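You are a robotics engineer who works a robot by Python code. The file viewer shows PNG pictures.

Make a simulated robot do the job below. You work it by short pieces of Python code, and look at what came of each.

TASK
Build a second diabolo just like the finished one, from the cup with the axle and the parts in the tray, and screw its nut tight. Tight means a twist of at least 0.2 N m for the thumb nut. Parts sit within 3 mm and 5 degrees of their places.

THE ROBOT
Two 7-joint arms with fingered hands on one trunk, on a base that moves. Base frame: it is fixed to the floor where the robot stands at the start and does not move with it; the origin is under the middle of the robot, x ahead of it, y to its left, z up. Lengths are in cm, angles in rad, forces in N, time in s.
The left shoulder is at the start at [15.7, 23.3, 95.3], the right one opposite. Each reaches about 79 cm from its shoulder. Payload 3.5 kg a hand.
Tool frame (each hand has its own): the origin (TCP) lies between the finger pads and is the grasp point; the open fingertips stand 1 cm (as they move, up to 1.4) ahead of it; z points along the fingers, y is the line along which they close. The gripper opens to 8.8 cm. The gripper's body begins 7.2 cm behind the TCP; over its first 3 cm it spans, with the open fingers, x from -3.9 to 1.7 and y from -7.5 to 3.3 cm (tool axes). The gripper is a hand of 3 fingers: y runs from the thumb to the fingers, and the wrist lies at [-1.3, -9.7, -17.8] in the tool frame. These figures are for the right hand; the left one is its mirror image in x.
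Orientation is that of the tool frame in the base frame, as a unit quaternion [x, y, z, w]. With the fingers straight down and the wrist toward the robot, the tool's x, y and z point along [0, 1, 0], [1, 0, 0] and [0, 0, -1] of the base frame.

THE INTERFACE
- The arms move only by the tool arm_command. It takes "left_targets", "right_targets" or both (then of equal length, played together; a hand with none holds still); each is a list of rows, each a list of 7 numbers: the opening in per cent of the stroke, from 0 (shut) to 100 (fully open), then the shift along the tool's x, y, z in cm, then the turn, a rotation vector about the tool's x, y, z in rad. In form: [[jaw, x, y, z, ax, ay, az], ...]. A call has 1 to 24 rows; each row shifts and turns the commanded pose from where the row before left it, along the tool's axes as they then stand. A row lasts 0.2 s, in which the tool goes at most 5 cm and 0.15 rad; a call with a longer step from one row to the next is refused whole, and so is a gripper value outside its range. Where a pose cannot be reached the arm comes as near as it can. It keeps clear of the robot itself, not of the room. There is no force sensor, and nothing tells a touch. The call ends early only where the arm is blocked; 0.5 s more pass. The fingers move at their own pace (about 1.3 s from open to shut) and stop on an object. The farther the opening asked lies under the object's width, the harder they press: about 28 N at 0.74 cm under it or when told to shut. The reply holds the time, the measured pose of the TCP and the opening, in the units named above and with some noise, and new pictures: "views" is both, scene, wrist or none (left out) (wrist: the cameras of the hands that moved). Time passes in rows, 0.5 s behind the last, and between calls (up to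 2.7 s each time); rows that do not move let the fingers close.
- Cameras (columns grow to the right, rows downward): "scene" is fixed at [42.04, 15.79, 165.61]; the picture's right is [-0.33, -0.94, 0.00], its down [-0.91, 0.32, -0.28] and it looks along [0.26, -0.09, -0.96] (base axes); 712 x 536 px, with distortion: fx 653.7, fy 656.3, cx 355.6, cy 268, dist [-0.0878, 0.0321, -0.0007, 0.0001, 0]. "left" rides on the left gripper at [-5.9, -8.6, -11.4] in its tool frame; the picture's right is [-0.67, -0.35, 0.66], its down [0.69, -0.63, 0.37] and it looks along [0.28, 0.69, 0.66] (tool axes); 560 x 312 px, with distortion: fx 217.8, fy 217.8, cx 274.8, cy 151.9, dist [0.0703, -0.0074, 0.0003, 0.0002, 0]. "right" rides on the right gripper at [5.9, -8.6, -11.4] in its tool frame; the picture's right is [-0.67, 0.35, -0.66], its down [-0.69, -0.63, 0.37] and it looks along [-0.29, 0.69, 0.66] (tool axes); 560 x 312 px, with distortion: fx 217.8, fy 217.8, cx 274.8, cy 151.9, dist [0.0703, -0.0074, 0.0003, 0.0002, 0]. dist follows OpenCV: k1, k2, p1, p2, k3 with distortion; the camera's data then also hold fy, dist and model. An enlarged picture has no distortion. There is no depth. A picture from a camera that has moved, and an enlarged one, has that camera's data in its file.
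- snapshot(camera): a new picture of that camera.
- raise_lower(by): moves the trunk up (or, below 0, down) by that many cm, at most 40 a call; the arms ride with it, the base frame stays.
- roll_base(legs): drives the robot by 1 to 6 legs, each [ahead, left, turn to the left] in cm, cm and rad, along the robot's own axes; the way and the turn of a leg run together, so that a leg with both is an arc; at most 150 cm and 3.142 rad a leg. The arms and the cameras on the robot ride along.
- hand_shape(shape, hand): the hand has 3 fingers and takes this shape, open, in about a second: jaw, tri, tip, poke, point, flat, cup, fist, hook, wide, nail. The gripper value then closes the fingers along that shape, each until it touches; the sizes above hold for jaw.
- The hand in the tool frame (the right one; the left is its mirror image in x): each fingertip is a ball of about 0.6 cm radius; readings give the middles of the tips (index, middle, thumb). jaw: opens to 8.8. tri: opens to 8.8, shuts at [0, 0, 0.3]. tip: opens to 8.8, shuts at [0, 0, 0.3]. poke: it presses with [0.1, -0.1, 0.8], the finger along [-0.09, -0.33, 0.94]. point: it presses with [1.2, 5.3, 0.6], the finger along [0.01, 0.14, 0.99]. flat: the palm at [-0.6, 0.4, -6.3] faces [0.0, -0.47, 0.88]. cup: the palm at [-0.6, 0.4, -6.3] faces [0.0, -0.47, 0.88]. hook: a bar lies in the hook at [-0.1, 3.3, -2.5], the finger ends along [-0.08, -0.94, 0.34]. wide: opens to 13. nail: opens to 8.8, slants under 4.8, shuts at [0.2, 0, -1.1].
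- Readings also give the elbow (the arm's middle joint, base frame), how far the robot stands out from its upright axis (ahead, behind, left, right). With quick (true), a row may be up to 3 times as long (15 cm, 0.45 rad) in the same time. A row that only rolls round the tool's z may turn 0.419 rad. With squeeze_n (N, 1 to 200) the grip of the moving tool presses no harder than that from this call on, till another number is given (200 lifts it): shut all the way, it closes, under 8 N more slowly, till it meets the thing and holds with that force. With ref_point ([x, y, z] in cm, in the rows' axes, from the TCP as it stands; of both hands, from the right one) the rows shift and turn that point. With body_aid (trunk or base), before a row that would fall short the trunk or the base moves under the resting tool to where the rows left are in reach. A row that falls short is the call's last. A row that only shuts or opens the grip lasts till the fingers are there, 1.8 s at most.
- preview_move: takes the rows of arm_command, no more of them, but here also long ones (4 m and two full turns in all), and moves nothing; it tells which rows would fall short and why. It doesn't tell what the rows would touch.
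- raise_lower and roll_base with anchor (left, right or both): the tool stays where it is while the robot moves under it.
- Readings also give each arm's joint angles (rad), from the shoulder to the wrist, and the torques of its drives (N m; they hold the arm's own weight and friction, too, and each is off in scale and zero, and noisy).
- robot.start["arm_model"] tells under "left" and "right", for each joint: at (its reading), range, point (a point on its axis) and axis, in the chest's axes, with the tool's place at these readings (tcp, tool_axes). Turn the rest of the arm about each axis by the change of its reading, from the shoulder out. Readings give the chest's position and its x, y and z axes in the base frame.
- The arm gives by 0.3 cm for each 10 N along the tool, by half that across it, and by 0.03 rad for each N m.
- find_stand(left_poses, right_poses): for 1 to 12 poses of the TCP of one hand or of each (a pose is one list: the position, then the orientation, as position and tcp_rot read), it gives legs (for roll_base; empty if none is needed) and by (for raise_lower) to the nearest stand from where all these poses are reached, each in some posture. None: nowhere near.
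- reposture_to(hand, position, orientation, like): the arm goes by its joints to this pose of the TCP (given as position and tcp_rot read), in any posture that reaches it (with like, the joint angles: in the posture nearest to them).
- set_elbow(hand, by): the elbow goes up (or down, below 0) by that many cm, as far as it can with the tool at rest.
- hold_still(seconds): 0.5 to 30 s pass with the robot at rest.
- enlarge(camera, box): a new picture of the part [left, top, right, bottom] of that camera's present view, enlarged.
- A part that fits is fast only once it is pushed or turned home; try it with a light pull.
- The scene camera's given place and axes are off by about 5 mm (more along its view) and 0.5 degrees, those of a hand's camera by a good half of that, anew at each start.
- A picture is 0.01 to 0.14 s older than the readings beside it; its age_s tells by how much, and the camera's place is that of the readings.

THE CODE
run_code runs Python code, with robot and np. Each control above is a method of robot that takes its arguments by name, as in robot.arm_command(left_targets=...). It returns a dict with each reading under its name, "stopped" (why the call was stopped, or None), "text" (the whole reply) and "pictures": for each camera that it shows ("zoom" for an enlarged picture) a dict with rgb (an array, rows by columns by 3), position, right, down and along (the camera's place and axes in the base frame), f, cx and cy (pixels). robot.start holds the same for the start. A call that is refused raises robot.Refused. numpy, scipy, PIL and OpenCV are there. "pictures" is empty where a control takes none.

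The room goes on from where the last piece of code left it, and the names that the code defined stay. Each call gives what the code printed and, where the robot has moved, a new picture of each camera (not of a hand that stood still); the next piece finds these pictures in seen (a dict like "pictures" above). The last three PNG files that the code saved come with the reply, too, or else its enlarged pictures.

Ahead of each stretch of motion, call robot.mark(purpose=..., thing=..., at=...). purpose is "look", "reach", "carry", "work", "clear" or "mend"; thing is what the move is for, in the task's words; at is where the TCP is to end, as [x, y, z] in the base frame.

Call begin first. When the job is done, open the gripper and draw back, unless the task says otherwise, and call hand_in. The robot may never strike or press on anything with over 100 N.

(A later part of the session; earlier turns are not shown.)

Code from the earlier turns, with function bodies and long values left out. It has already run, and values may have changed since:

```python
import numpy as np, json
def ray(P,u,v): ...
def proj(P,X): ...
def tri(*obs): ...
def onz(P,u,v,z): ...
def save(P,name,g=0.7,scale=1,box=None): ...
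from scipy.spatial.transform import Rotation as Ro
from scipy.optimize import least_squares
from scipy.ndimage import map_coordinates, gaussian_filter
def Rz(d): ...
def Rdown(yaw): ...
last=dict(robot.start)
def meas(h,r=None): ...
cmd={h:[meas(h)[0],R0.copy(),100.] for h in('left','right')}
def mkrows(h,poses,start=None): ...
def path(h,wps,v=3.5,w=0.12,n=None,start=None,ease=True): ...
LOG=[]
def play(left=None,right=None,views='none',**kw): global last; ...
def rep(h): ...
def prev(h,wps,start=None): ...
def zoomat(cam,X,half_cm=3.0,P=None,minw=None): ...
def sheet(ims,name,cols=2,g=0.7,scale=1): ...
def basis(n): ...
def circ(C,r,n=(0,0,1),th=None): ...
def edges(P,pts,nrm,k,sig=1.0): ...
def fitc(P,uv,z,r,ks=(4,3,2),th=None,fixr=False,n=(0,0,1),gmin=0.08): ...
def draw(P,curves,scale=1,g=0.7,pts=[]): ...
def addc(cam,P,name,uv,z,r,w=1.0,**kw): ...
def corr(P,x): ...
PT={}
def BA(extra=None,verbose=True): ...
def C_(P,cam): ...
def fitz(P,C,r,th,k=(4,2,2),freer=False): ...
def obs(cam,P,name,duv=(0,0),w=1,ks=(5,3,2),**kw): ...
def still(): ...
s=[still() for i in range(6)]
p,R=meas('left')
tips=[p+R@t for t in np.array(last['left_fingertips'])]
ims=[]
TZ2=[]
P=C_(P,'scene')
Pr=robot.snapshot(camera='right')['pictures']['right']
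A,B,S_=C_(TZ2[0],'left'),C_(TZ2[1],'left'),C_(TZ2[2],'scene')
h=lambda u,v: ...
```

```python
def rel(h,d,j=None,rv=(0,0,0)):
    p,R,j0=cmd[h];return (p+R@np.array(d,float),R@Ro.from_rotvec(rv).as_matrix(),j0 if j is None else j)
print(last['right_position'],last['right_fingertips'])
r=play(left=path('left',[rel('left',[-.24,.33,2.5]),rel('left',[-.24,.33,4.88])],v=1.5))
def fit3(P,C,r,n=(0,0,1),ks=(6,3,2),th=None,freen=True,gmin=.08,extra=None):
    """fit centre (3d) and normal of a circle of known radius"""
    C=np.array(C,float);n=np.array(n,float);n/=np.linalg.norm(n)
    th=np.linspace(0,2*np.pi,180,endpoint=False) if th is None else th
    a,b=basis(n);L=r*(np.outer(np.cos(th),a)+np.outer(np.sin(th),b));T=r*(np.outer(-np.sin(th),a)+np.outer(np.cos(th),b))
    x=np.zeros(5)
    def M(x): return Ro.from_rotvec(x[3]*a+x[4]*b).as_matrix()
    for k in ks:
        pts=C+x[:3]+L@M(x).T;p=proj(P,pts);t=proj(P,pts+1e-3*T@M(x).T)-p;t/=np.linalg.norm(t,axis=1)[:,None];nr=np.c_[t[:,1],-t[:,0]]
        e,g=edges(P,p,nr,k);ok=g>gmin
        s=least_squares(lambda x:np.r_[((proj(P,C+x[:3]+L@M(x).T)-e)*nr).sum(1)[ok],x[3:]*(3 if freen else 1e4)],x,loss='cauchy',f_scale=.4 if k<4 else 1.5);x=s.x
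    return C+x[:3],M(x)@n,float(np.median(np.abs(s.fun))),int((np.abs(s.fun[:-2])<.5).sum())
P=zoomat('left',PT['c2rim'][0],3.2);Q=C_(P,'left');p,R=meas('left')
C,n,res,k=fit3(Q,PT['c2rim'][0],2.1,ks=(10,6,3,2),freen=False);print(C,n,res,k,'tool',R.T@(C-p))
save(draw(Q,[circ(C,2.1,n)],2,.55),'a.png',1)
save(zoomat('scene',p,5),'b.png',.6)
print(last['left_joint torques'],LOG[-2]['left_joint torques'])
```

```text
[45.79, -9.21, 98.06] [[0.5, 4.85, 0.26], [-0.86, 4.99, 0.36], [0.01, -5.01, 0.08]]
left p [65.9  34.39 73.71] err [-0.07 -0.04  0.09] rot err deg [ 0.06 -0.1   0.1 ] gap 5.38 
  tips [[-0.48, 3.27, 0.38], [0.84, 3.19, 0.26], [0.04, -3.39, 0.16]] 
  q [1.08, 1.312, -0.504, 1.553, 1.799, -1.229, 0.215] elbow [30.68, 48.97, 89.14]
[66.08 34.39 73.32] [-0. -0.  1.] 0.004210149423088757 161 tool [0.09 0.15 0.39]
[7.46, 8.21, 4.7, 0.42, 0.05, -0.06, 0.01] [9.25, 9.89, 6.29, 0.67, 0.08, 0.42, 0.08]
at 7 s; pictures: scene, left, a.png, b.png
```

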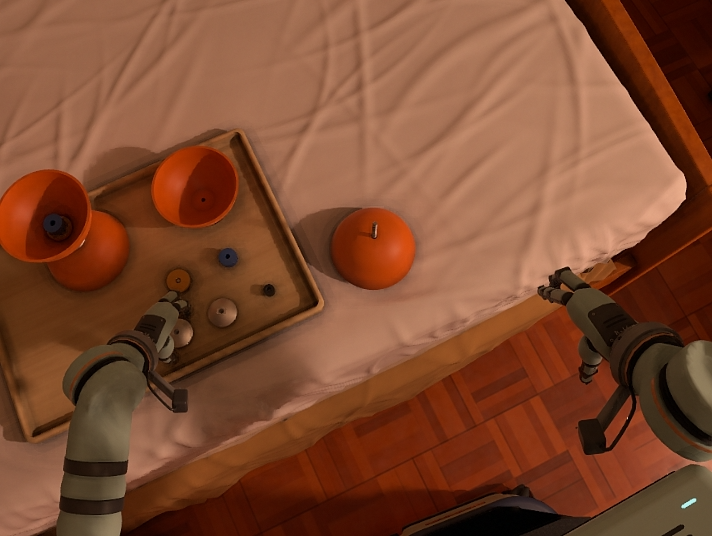

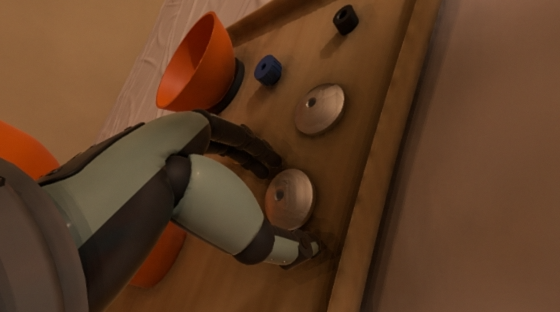

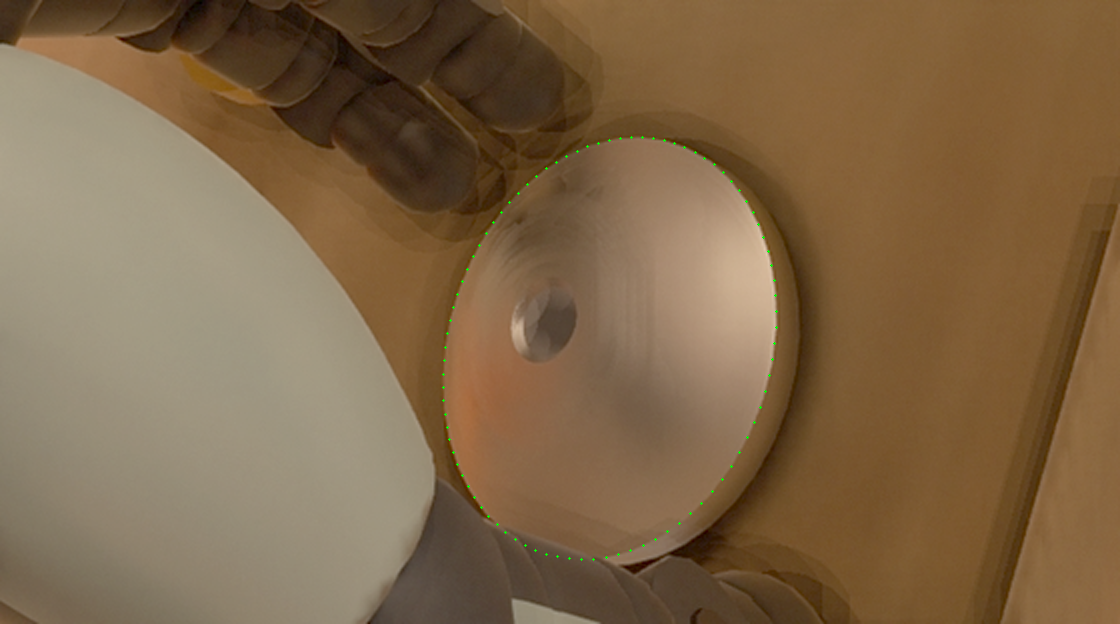

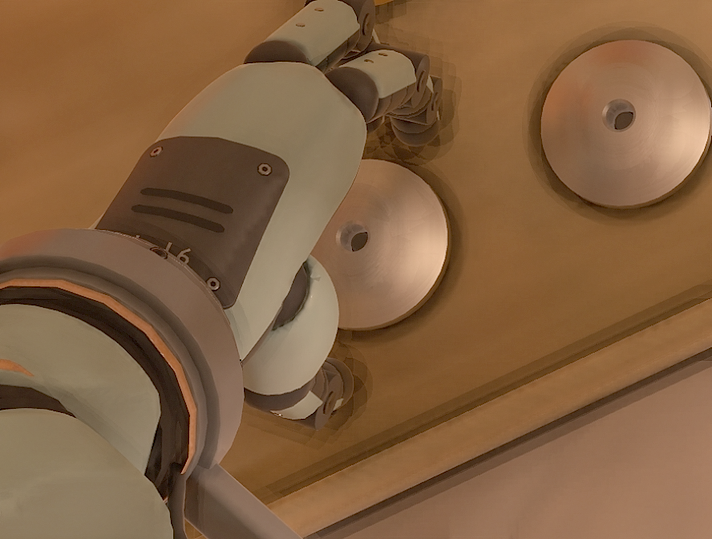

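```python
AM=robot.start['arm_model']
def fk(h,q,r=None):
    r=r or last;m=AM[h];Rr=np.eye(3);t=np.zeros(3);pts=[];axs=[]
    for i in range(7):
        a=np.array(m['axis'][i]);a/=np.linalg.norm(a);pt=np.array(m['point'][i])
        pts.append(Rr@pt+t);axs.append(Rr@a)
        Ri=Ro.from_rotvec(a*(q[i]-m['at'][i])).as_matrix()
        t=t+Rr@(pt-Ri@pt);Rr=Rr@Ri
    Cx=np.array(r['chest axes']).T;cp=np.array(r['chest position'])
    p=Cx@(Rr@np.array(m['tcp'])+t)+cp;R=Cx@Rr@np.array(m['tool_axes']).T
    pts=np.array(pts)@Cx.T+cp;axs=np.array(axs)@Cx.T
    J=np.r_[np.cross(axs,p-pts).T,axs.T]
    return p,R,J,pts
for r_ in[robot.start]+LOG:
    p,R,J,pts=fk('left',r_['left_joint angles'],r_);pm,Rm=meas('left',r_);print(pm-p,np.degrees(Ro.from_matrix(Rm@R.T).as_rotvec()),r_['left_joint torques'],r_['chest position'])
def force(h,r1,r0):
    p,R,J,pts=fk(h,r1[h+'_joint angles'],r1);dt=np.array(r1[h+'_joint torques'])-r0[h+'_joint torques']
    W=1/np.array([.3,.3,.3,.2,.07,.07,.04])
    F=np.linalg.lstsq((J[:3].T/100)*W[:,None],-dt*W,rcond=None)[0];return F,dt+J[:3].T@F/100
print(force('left',LOG[-1],LOG[-2]));print(J[2]/100)
Pa=zoomat('left',(tips[0]+tips[1])/2+[.18,-.26,-4.96],1.5)
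sheet([TZ2[0],Pa],'a.png',2,.5);print(TZ2[0]['cx'],TZ2[0]['cy'],TZ2[0]['f'],Pa['cx'],Pa['cy'],Pa['f'])
```

```text
[ 0.32  0.23 -0.32] [0.01 0.39 0.01] [5.03, 2.35, 3.58, -3.17, -0.22, 0.0, 0.05] [9.79, -0.04, 95.28]
[ 0.28  0.01 -0.34] [-0.02  0.18  0.01] [7.57, 7.59, 5.86, -1.21, -0.25, 0.0, 0.01] [9.82, -0.03, 95.28]
[ 0.19 -0.04 -0.48] [-0.03  0.2  -0.12] [9.25, 9.89, 6.29, 0.67, 0.08, 0.42, 0.08] [9.76, 0.05, 95.29]
[ 0.27 -0.06 -0.5 ] [-0.02  0.14  0.03] [7.46, 8.21, 4.7, 0.42, 0.05, -0.06, 0.01] [9.75, 0.12, 95.36]
(array([0.29, 0.29, 4.5 ]), array([ 0.4 , -0.59,  0.26, -0.06, -0.  , -0.09, -0.05]))
[0.48 0.21 0.4  0.07 0.02 0.09 0.01]
293.5 89.3 1307.6 314.2 83.7 1302.0
at 7 s; pictures: a.png
```

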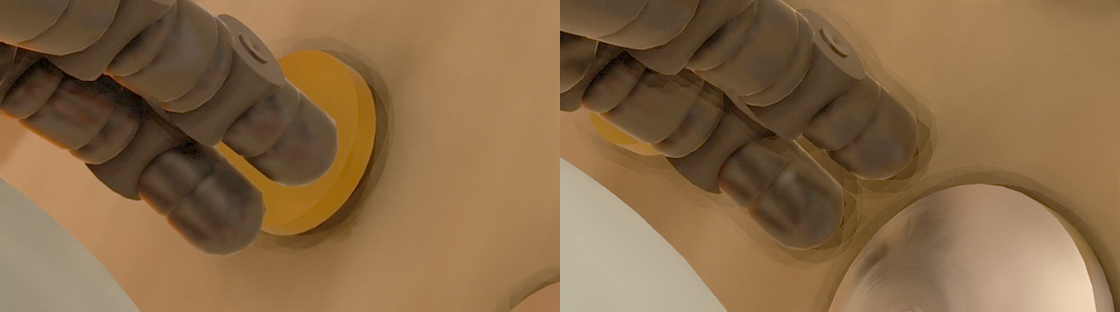

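```python
r=play(left=[rel('left',[-.28,0,-.05]),rel('left',[-.28,0,-.05],0)],squeeze_n=10)
def inhand(h,c,r,n=(0,0,-1),half=3.0,ks=(12,8,4,2),freen=True,name='a.png',th=None,show=True):
    p,R=meas(h);X=p+R@np.array(c);P=zoomat(h,X,half);Q=C_(P,h)
    C,nn,res,k=fit3(Q,X,r,R@np.array(n,float),ks=ks,freen=freen,th=th)
    ct,nt=R.T@(C-p),R.T@nn
    print('world',C,'tool',ct,'normal tool',np.round(nt,3).tolist(),'tilt',round(np.degrees(np.arccos(abs(nt[2]))),2),'res',round(res,2),k)
    if show: save(draw(Q,[circ(C,r,nn)],2,.55),name,1)
    return ct,nt,Q
ct,nt,Q=inhand('left',[.35,.15,.42],2.1)
print(force('left',LOG[-1],LOG[1]))
```

```text
left p [65.77 34.17 73.8 ] err [-0.06 -0.01  0.13] rot err deg [0.  0.  0.1] gap 3.52 
  tips [[-0.49, 2.27, 0.26], [0.91, 2.44, 0.29], [-0.06, -2.41, 0.27]] 
  q [1.082, 1.314, -0.506, 1.564, 1.794, -1.229, 0.229] elbow [30.54, 49.25, 89.33]
world [66.9  34.46 72.22] tool [0.81 0.84 1.58] normal tool [-0.081, -0.05, -0.995] tilt 5.48 res 0.47 82
(array([ 2.31, -0.61,  2.14]), array([ 0.37, -0.09, -0.27,  0.03, -0.02, -0.03,  0.  ]))
at 8 s; pictures: scene, left, a.png
```

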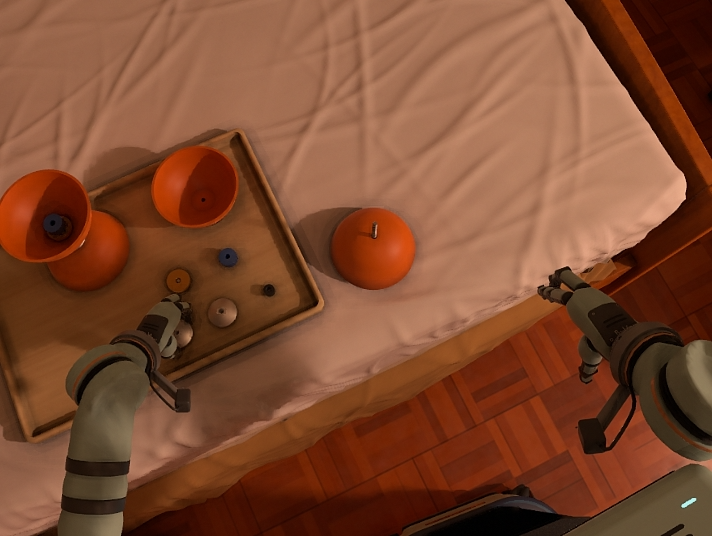

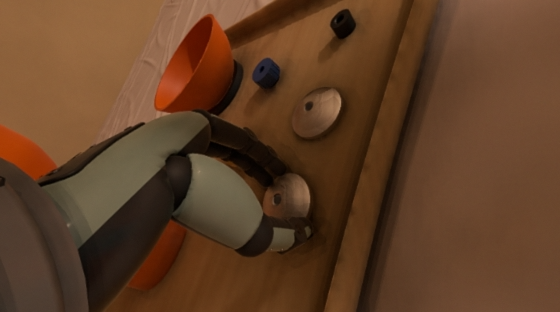

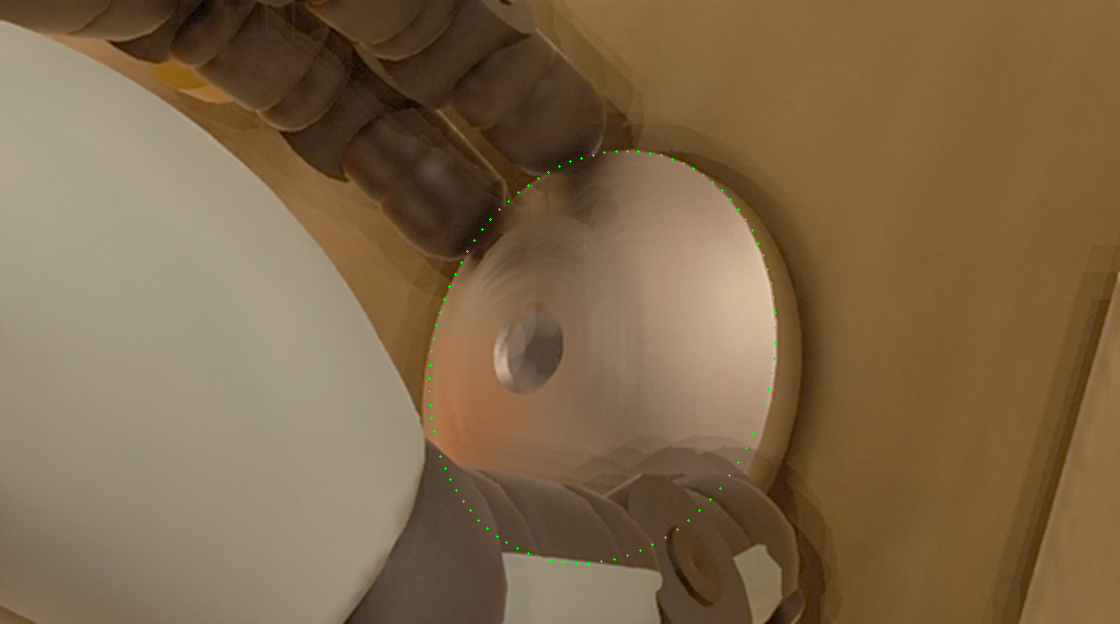

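```python
def toolcam(P,h,r=None):
    """camera expressed in the tool frame of hand h"""
    p,R=meas(h,r);Q=dict(P)
    Q.update(position=R.T@(P['position']-p),right=R.T@P['right'],down=R.T@P['down'],along=R.T@P['along']);return Q
def fitm(Qs,C,parts,rv0=(0,0),ks=(8,5,3,2),wn=3,gmin=.08,up=-1,prior=None):
    """parts: (cam index, height along axis, radius, deg from, deg to, weight). axis = up*z. returns centre, axis"""
    x=np.r_[C,rv0].astype(float)
    def pts(x,pt,d=0):
        _,hh,r,a0,a1,w=pt;th=np.radians(np.linspace(a0,a1,max(6,int(abs(a1-a0)/360*(60+60*r)))))+d
        return x[:3]+np.c_[r*np.cos(th),r*np.sin(th),np.full(len(th),up*hh)]@Ro.from_rotvec([x[3],x[4],0]).as_matrix().T
    x0=x.copy()
    for k in ks:
        E=[]
        for pt in parts:
            Q=Qs[pt[0]];p=proj(Q,pts(x,pt));t=proj(Q,pts(x,pt,1e-3))-p;t/=np.linalg.norm(t,axis=1)[:,None];nr=np.c_[t[:,1],-t[:,0]]
            e,g=edges(Q,p,nr,k);E.append((e,nr,g>gmin))
        def f(x): return np.concatenate([pt[5]*((proj(Qs[pt[0]],pts(x,pt))-e)*nr).sum(1)[ok] for pt,(e,nr,ok) in zip(parts,E)]+[(x[3:]-x0[3:])*wn]+([(x[:3]-x0[:3])*prior] if prior is not None else []))
        s=least_squares(f,x,loss='soft_l1' if k>4 else 'cauchy',f_scale=.4 if k<4 else 1.);x=s.x
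    n=Ro.from_rotvec([x[3],x[4],0]).as_matrix()@[0,0,up]
    sd=np.sqrt(np.diag(np.linalg.pinv(s.jac.T@s.jac)))*.5
    print('centre',x[:3],'tilt deg about x,y',np.degrees(x[3:]),'res',round(float(np.median(np.abs(s.fun))),2),'inl',int((abs(s.fun)<.6).sum()),'/',len(s.fun),'sd',sd[:3],np.degrees(sd[3:]))
    return x,n,[[pts(x,pt) for pt in parts if pt[0]==i] for i in range(len(Qs))]
CONE=[(0,0,2.1,110,250,1),(0,0,2.1,-20,50,1),(0,.82,.41,0,360,.7),(0,-.4,2.1,150,245,1)]
T=toolcam(Q,'left')
x,n,cv_=fitm([T],[.35,.12,.39],CONE);save(draw(T,cv_[0],2,.55),'a.png',1)
```

```text
centre [0.62 0.46 0.95] tilt deg about x,y [4.12 2.19] res 0.49 inl 97 / 168 sd [0.01 0.02 0.03] [0.27 0.16]
at 8 s; pictures: a.png
```

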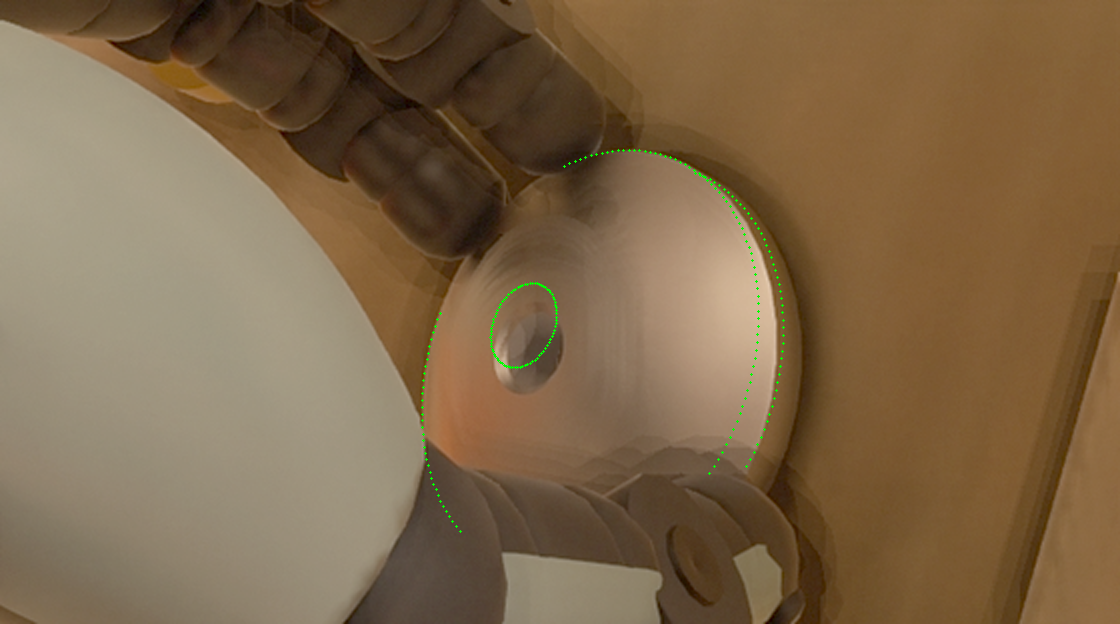

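```python
H2=lambda u,v:((u+.5)/2-.5,(v+.5)/2-.5)
CONE=[(0,0,2.1,125,235,1),(0,0,2.1,10,50,1),(0,.82,.41,0,360,.7),(0,-.4,2.1,160,235,1)]
c0=onz(T,*H2(528,352),-.42)+[0,0,.82];print(c0)
x,n,cv_=fitm([T],c0,CONE,ks=(5,3,2));save(draw(T,cv_[0],2,.55),'a.png',1)
```

```text
[ 0.34 -0.16  0.4 ]
centre [ 0.39 -0.04  0.5 ] tilt deg about x,y [-0.24  0.02] res 0.19 inl 182 / 196 sd [0.01 0.01 0.01] [0.18 0.11]
at 8 s; pictures: a.png
```

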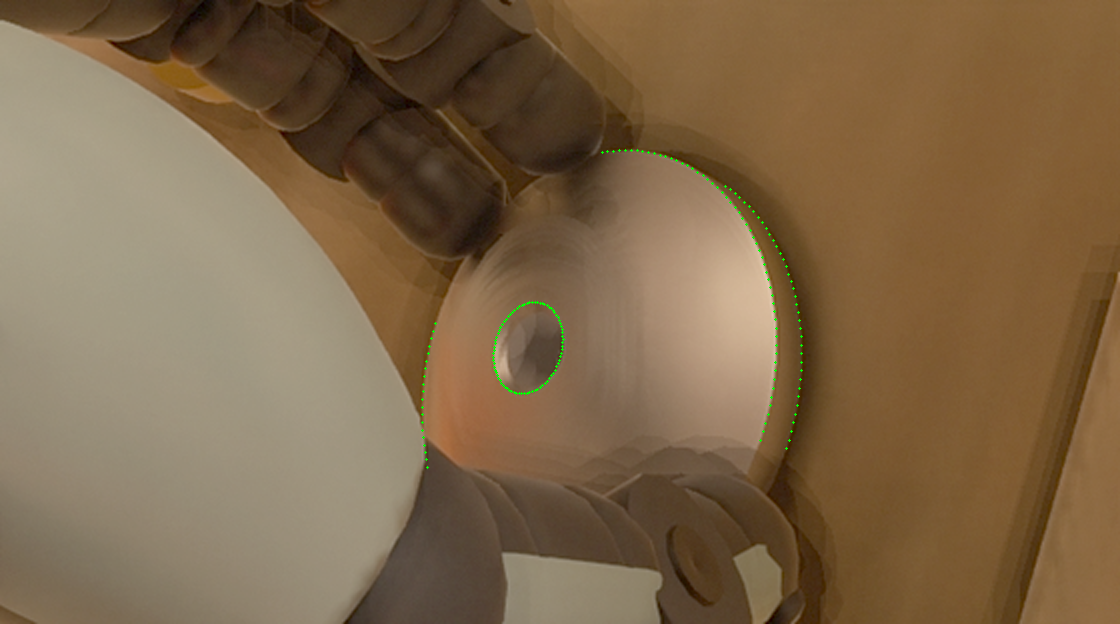

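```python
robot.mark(purpose='carry',thing='first cone washer',at=[69.0,3.4,85.0])
r=play(left=[rel('left',[0,0,-.3]),rel('left',[0,0,-.9]),rel('left',[0,0,-1.5])])
def incone(h,c0,parts=CONE,ks=(6,4,2),name='a.png',half=3.0,rv0=(0,0),up=-1,**kw):
    p,R=meas(h);P=zoomat(h,p+R@np.array(c0),half);T=toolcam(C_(P,h),h)
    x,n,cv_=fitm([T],c0,parts,ks=ks,rv0=rv0,up=up,**kw);save(draw(T,cv_[0],2,.55),name,1);return x,n,T
x,n,T=incone('left',x[:3])
```

```text
left p [65.78 34.04 75.18] err [-0.05 -0.14  0.01] rot err deg [0.14 0.21 0.16] gap 1.79 
  tips [[-0.53, 1.44, 0.42], [0.93, 1.69, 0.46], [0.02, -1.5, 0.32]] 
  q [1.11, 1.328, -0.506, 1.569, 1.819, -1.262, 0.25] elbow [30.71, 49.33, 89.76]
centre [0.57 0.25 0.86] tilt deg about x,y [4.45 3.31] res 0.57 inl 74 / 142 sd [0.01 0.02 0.03] [0.38 0.2 ]
at 10 s; pictures: scene, left, a.png
```

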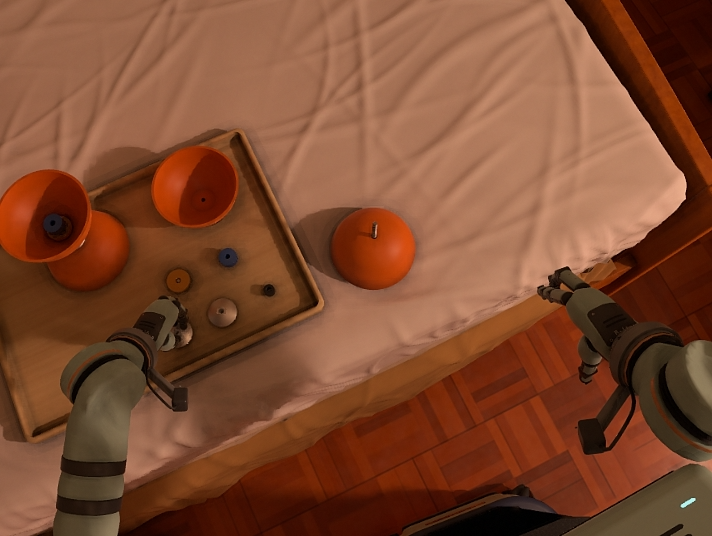

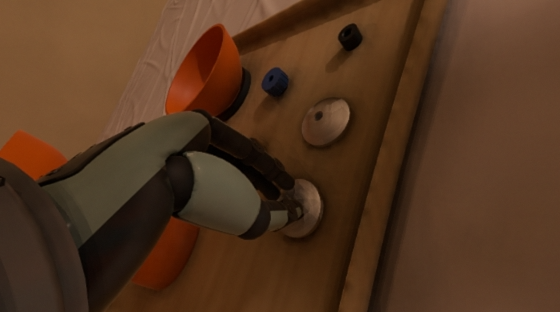

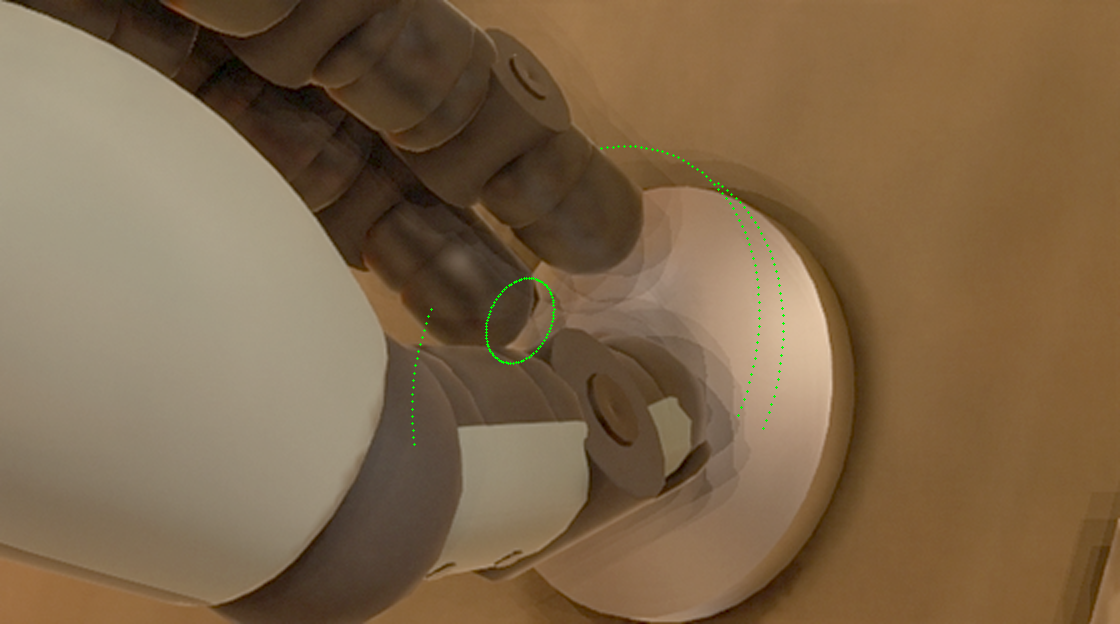

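```python
robot.mark(purpose='mend',thing='first cone washer',at=[66.0,34.4,73.0])
last=robot.hand_shape(shape='nail',hand='left');cmd['left'][2]=100
print(last['text'])
r=play(left=[rel('left',[0,0,0],54.5)])
p,R=meas('left')
x,n,T=incone('left',[.45,0,1.9],half=3.6,ks=(10,6,4,2))
tips=[p+R@t for t in np.array(last['left_fingertips'])]
PN=zoomat('left',p+R@[0,0,-1],4.5);save(PN,'b.png',.55,2)
PS=zoomat('scene',p+R@[0,0,-1],5);save(PS,'c.png',.55,1.5)
```

```text
time: 10.8
left_position: [65.78, 34.03, 75.17]
left_tcp_rot: [0.865, 0.501, -0.001, -0.002]
left_finger_gap: 7.94
left_shape: nail
left_fingertips: [[-0.06, 4.49, 0.4], [0.69, -0.47, -3.67], [0.05, -4.71, 0.14]]
left_joint angles: [1.108, 1.328, -0.506, 1.569, 1.819, -1.26, 0.248]
left_joint torques: [9.79, 9.48, 6.21, 0.58, 0.13, 0.32, 0.05]
left_elbow: [30.71, 49.33, 89.76]
right_position: [45.79, -9.22, 98.07]
right_tcp_rot: [0.708, 0.706, -0.001, -0.001]
right_finger_gap: 8.74
right_shape: jaw
right_fingertips: [[0.5, 4.85, 0.26], [-0.86, 4.99, 0.36], [0.01, -5.01, 0.08]]
right_joint angles: [2.752, 1.246, -1.545, 2.246, -1.979, 1.784, -2.126]
right_joint torques: [8.08, 0.11, 3.95, -4.42, -0.31, -0.17, 0.07]
right_elbow: [31.75, -39.29, 116.17]
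trunk travel left (down, up): [-5.5, 40.0]
robot x, y, heading: [0.01, -0.0, 0.003]
stands out: [70.6, 24.6, 56.2, 45.4]
chest position: [9.8, 0.14, 95.34]
chest axes: [[0.9118, -0.0003, -0.4106], [0.0, 1.0, -0.0008], [0.4106, 0.0008, 0.9118]]
left p [65.78 34.03 75.17] err [-0.05 -0.15  0.  ] rot err deg [0.14 0.21 0.16] gap 4.84 
  tips [[0.02, 2.98, -1.06], [0.68, -0.32, -3.86], [-0.07, -3.03, -1.07]] 
  q [1.108, 1.328, -0.506, 1.569, 1.819, -1.26, 0.248] elbow [30.71, 49.33, 89.76]
centre [ 0.57 -0.03  1.83] tilt deg about x,y [-0.32 -0.02] res 0.17 inl 193 / 200 sd [0.01 0.01 0.02] [0.21 0.13]
at 13 s; pictures: scene, left, a.png, b.png, c.png
```

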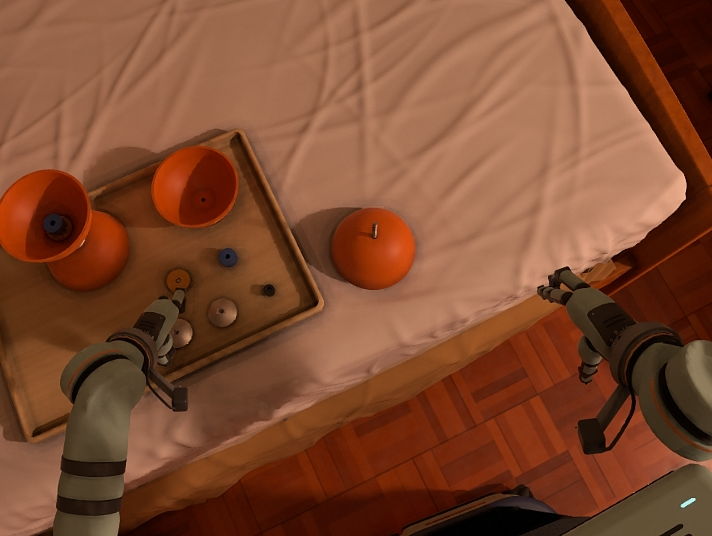

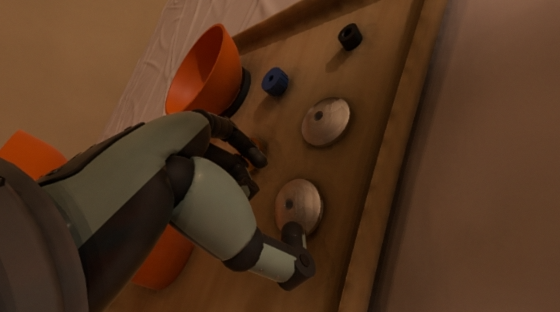

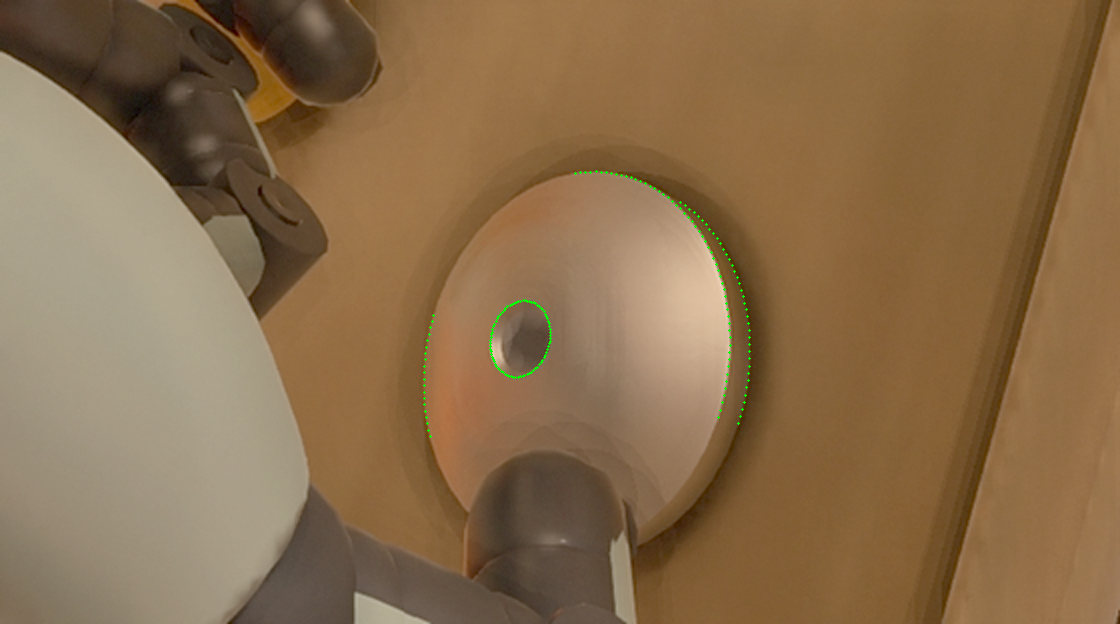

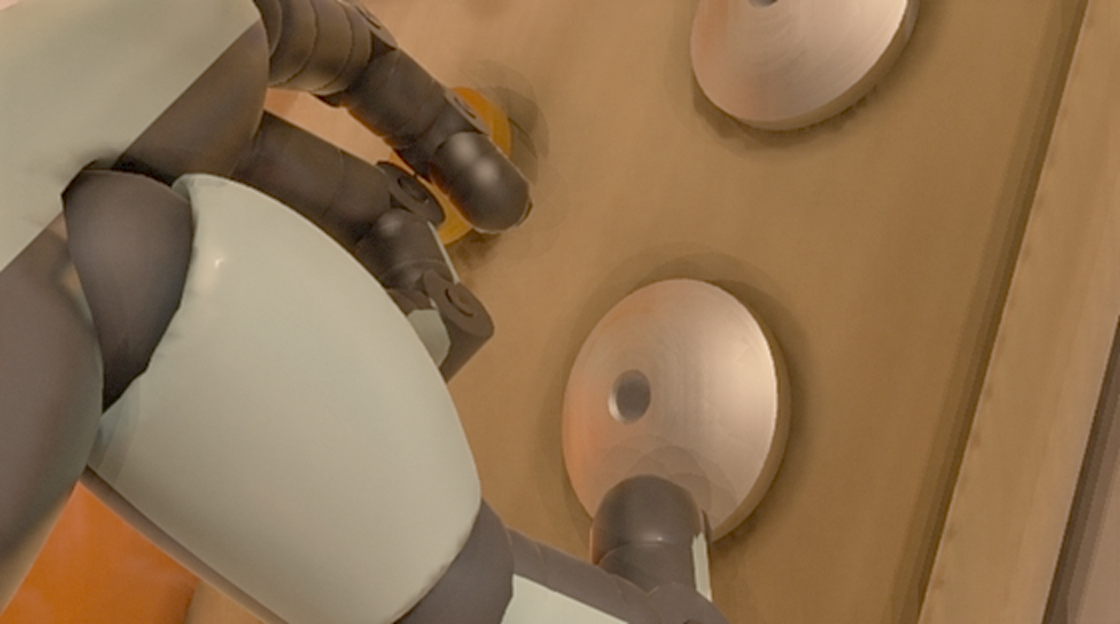

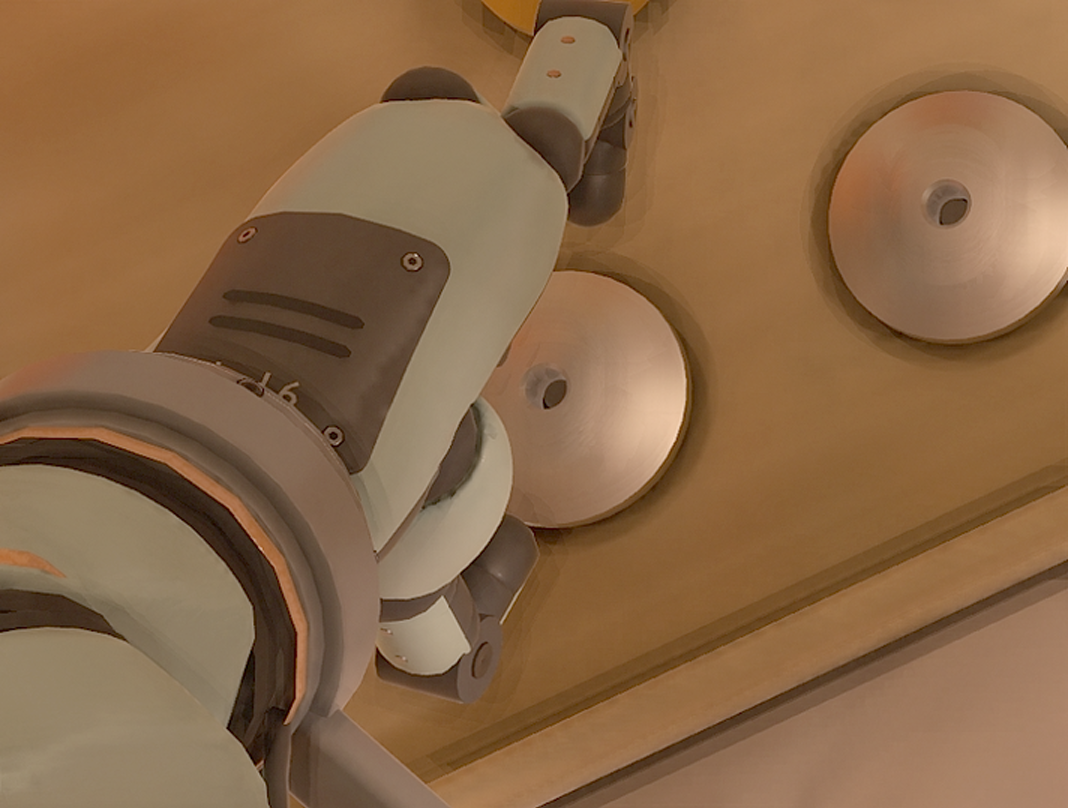

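```python
TN=toolcam(C_(PN,'left'),'left');TS=toolcam(C_(PS,'scene'),'left')
H15=lambda u,v:((u+.5)/1.5-.5,(v+.5)/1.5-.5)
print(tri((TN,*H2(493,193)),(TS,*H15(596,194))),tri((TN,*H2(651,530)),(TS,*H15(507,547))))
ims=[]
for t in([.25,3.1,-1.2],[.25,-2.9,-1.2]):
    P=zoomat('left',p+R@np.array(t),1.2);T=toolcam(C_(P,'left'),'left');ims.append(draw(T,[],2,.5))
sheet(ims,'a.png',1,1)
P=zoomat('scene',p+R@np.array([0,0,-1]),3.5);save(P,'b.png',.5,2)
```

```text
(array([ 0.03,  3.03, -1.18]), [0.01, 0.01]) (array([ 0.22, -2.74, -0.6 ]), [0.07, 0.07])
at 13 s; pictures: a.png, b.png
```

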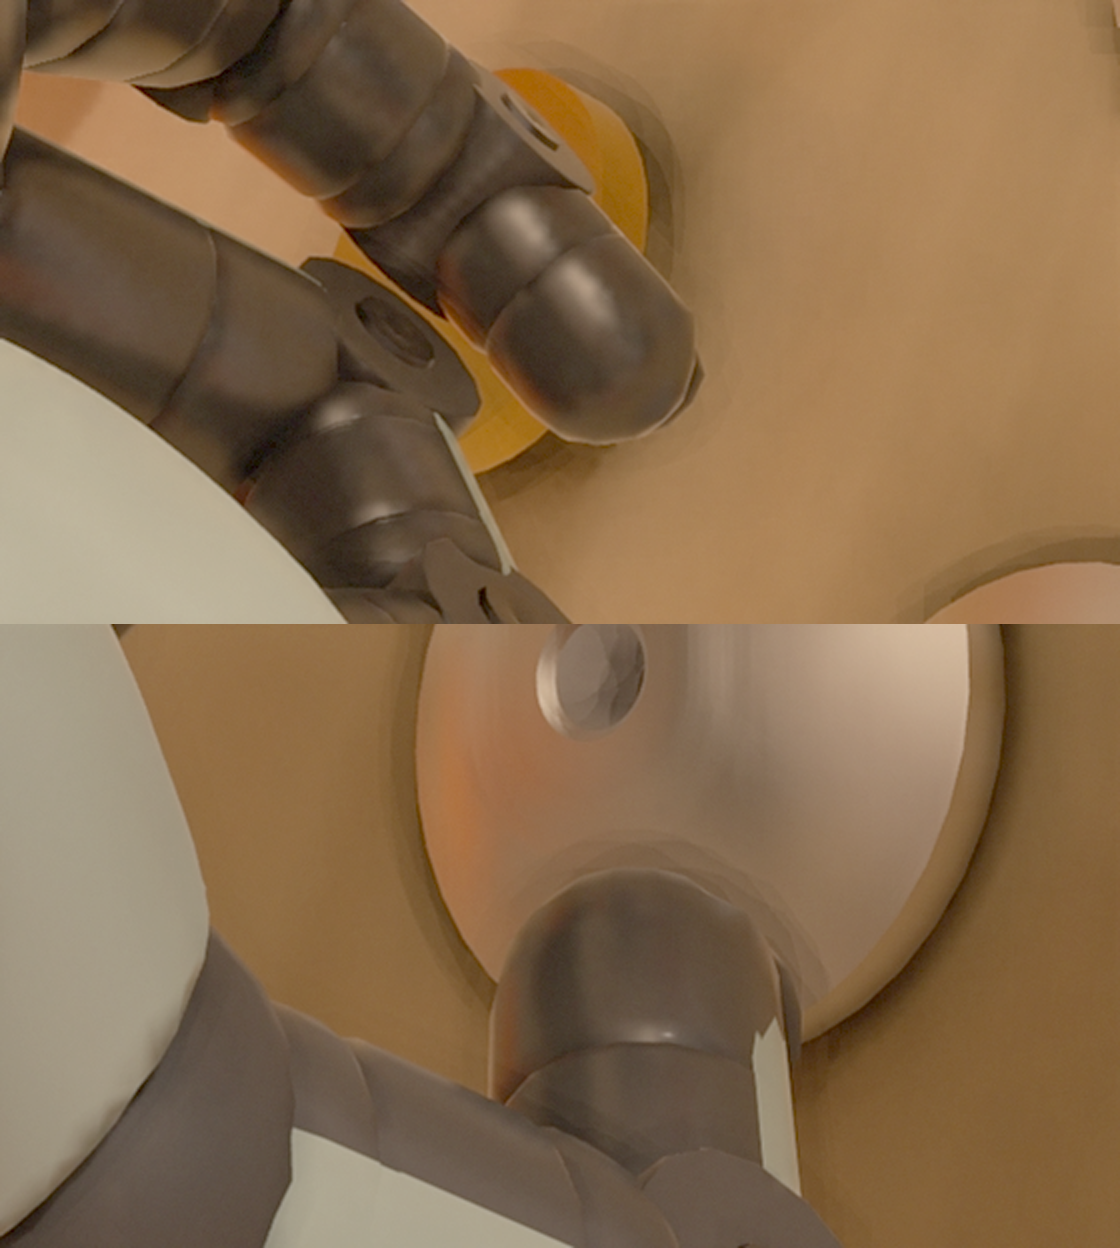

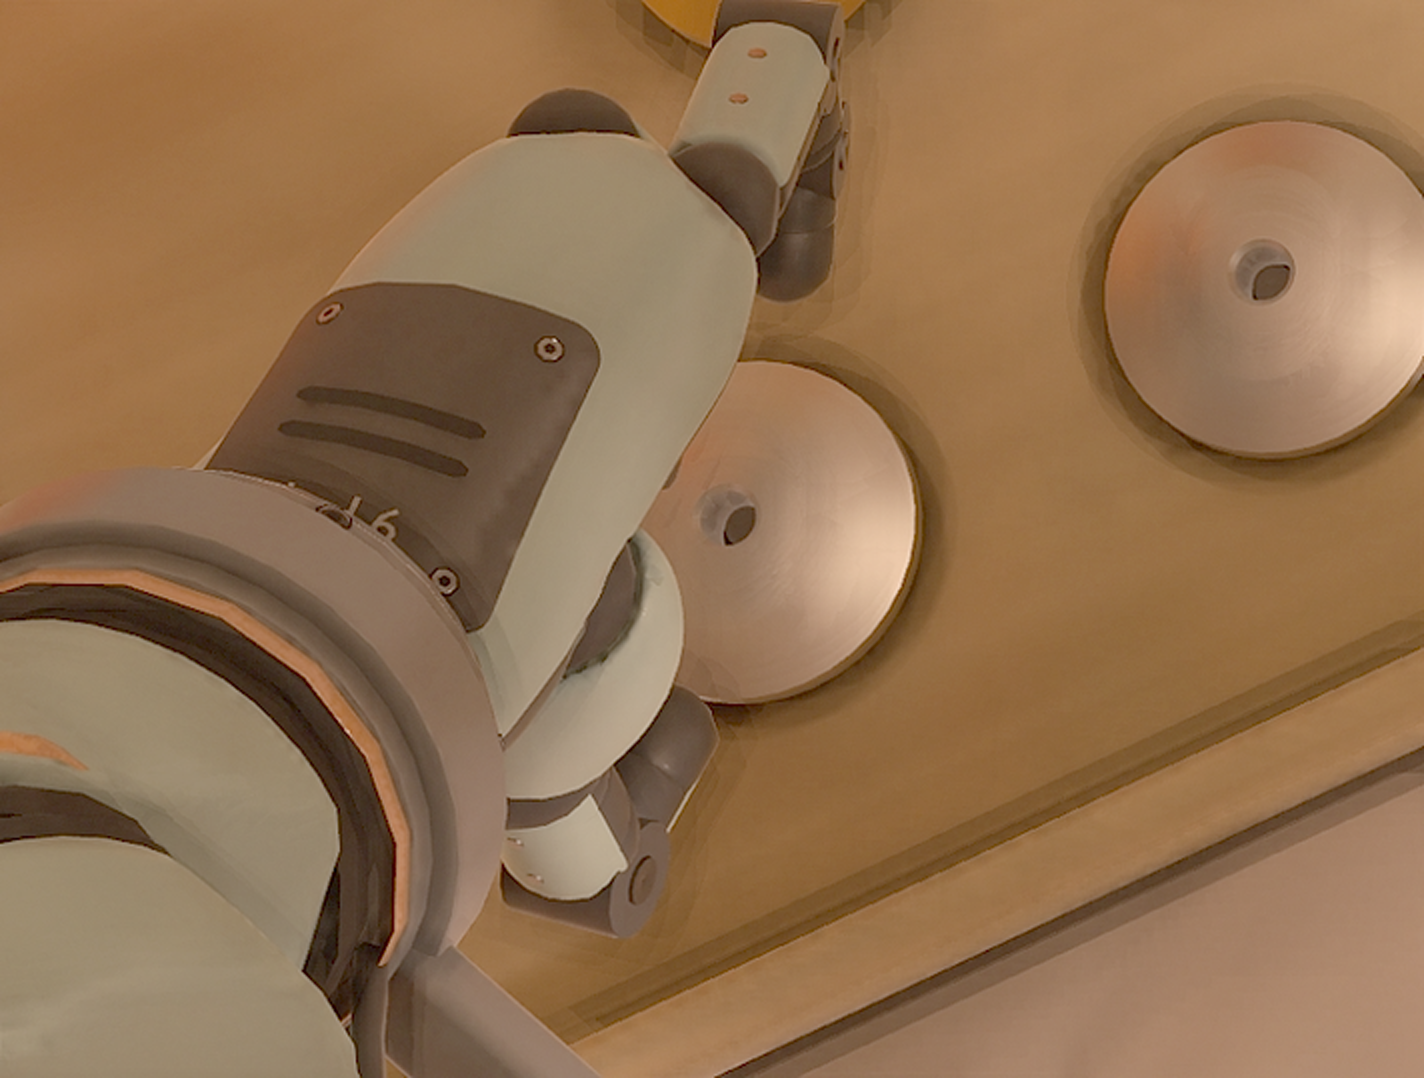

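```python
ref=last
r=play(left=path('left',[rel('left',[.42,-.05,1.5]),rel('left',[.42,-.05,2.85])],v=1.2,n=4))
print(force('left',last,ref))
x,n,T=incone('left',x[:3]-[.42,-.05,2.8],half=3.6,ks=(10,6,4,2))
```

```text
left p [66.15 34.37 72.44] err [ 0.16 -0.2   0.12] rot err deg [0.14 0.21 0.16] gap 4.86 
  tips [[0.02, 2.98, -1.06], [0.68, -0.32, -3.86], [0.0, -3.05, -1.09]] 
  q [1.068, 1.293, -0.51, 1.541, 1.777, -1.21, 0.202] elbow [30.73, 48.84, 88.35]
(array([-0.29,  0.15,  0.65]), array([ 0.3 , -0.19, -0.1 ,  0.22, -0.08, -0.05,  0.03]))
centre [-0.16 -0.33 -1.48] tilt deg about x,y [5.73 1.83] res 0.51 inl 91 / 154 sd [0.01 0.02 0.02] [0.36 0.22]
at 14 s; pictures: scene, left, a.png
```

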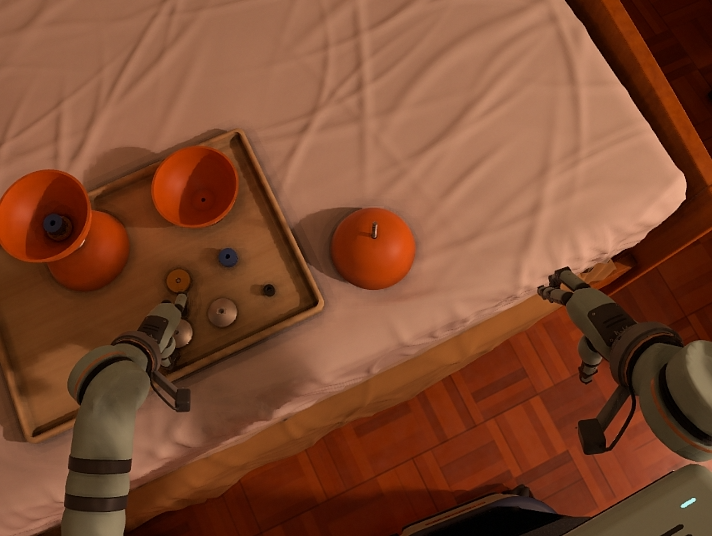

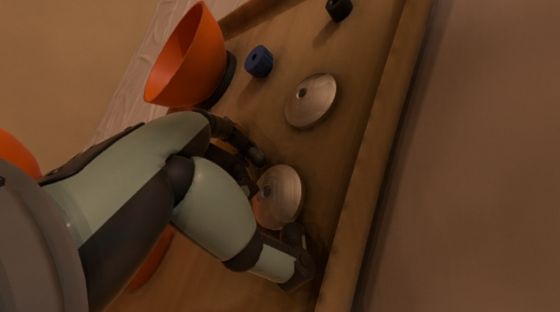

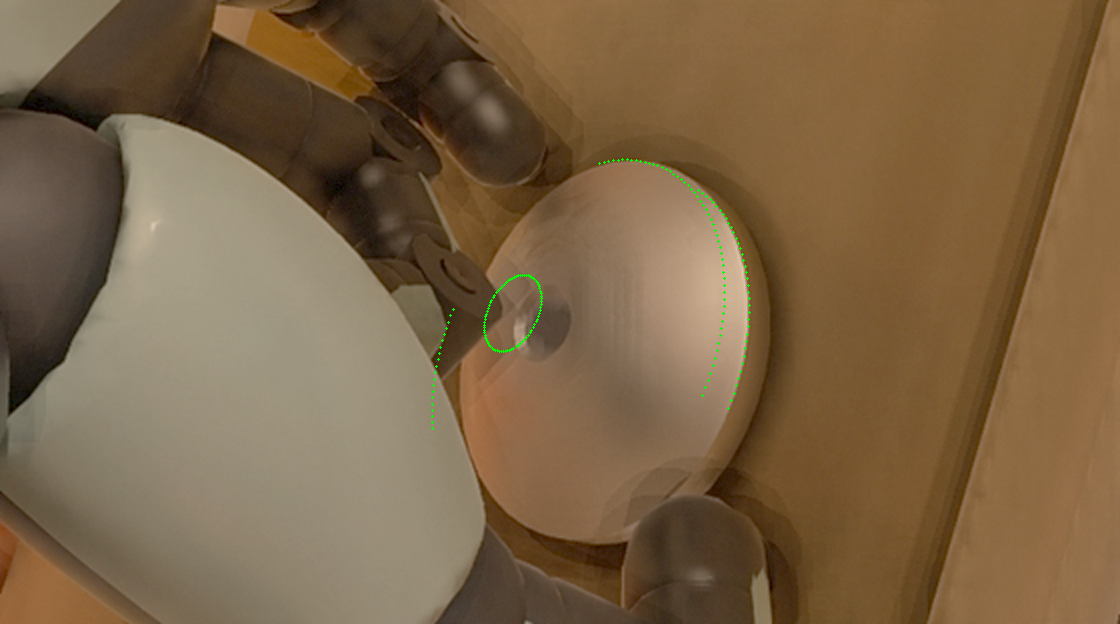

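```python
def coarse(Q,C,parts,rv0=(0,0),up=-1,rng=.7,drng=.6):
    im=gaussian_filter(np.sqrt(Q['rgb'].astype(float)),(1.3,1.3,0));gy,gx=np.gradient(im,axis=(0,1))
    M=Ro.from_rotvec([rv0[0],rv0[1],0]).as_matrix();L=[];L2=[];W=[]
    for _,hh,r,a0,a1,w in parts:
        th=np.radians(np.linspace(a0,a1,max(6,int(abs(a1-a0)/360*(40+30*r)))))
        L.append(np.c_[r*np.cos(th),r*np.sin(th),np.full(len(th),up*hh)]@M.T);th=th+1e-3
        L2.append(np.c_[r*np.cos(th),r*np.sin(th),np.full(len(th),up*hh)]@M.T);W+=[w]*len(th)
    L=np.vstack(L);L2=np.vstack(L2);W=np.array(W);C=np.array(C,float)
    d=C-Q['position'];dist=np.linalg.norm(d);d/=dist;best=(-1,)
    H,Wd=im.shape[:2];k=int(rng*Q['f']/(dist*d@Q['along']));g=np.arange(-k,k+1,1.5)
    du,dv=[a.ravel() for a in np.meshgrid(g,g)]
    for s in np.arange(-drng,drng+.01,.2):
        Cs=C+s*d;p=proj(Q,Cs+L);t=proj(Q,Cs+L2)-p;t/=np.linalg.norm(t,axis=1)[:,None]
        u=np.clip(np.round(p[:,0]+du[:,None]).astype(int),0,Wd-1);v=np.clip(np.round(p[:,1]+dv[:,None]).astype(int),0,H-1)
        sc=(np.minimum(np.linalg.norm(gx[v,u]*t[:,1,None]-gy[v,u]*t[:,0,None],axis=-1),.45)*W).sum(1);i=sc.argmax()
        if sc[i]>best[0]: best=(sc[i],Cs,du[i],dv[i])
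    _,Cs,a,b=best;z=(Cs-Q['position'])@Q['along']
    return Cs+(a*Q['right']+b*Q['down'])*z/Q['f']
def incone(h,c0,parts=CONE,ks=(5,3,2,2),name='a.png',half=3.0,rv0=(0,0),up=-1,rng=.7,drng=.6,cam=None,**kw):
    p,R=meas(h);cam=cam or h;P=zoomat(cam,p+R@np.array(c0),half);T=toolcam(C_(P,cam),h)
    c=coarse(T,c0,parts,rv0,up,rng,drng)
    x,n,cv_=fitm([T],c,parts,ks=ks,rv0=rv0,up=up,**kw);save(draw(T,cv_[0],2,.55),name,1);print('  world',p+R@x[:3]);return x,n,T
CONEN=[(0,0,2.1,105,245,1),(0,0,2.1,-60,0,1),(0,.82,.41,0,360,.7),(0,-.4,2.1,160,240,1)]
x,n,T=incone('left',[.1,.05,-.9],CONEN,half=3.4)
for t in [(506,137),(696,562)]: print([onz(T,*H2(*t),z) for z in(-1.2,-1.0)])
```

```text
centre [-0.09 -0.1  -0.88] tilt deg about x,y [-0.63  0.08] res 0.19 inl 212 / 230 sd [0.01 0.01 0.01] [0.14 0.16]
  world [66.02 34.34 73.32]
[array([-0.45,  2.65, -1.2 ]), array([-0.34,  2.86, -1.  ])]
[array([-0.41, -2.95, -1.2 ]), array([-0.29, -2.84, -1.  ])]
at 14 s; pictures: a.png
```

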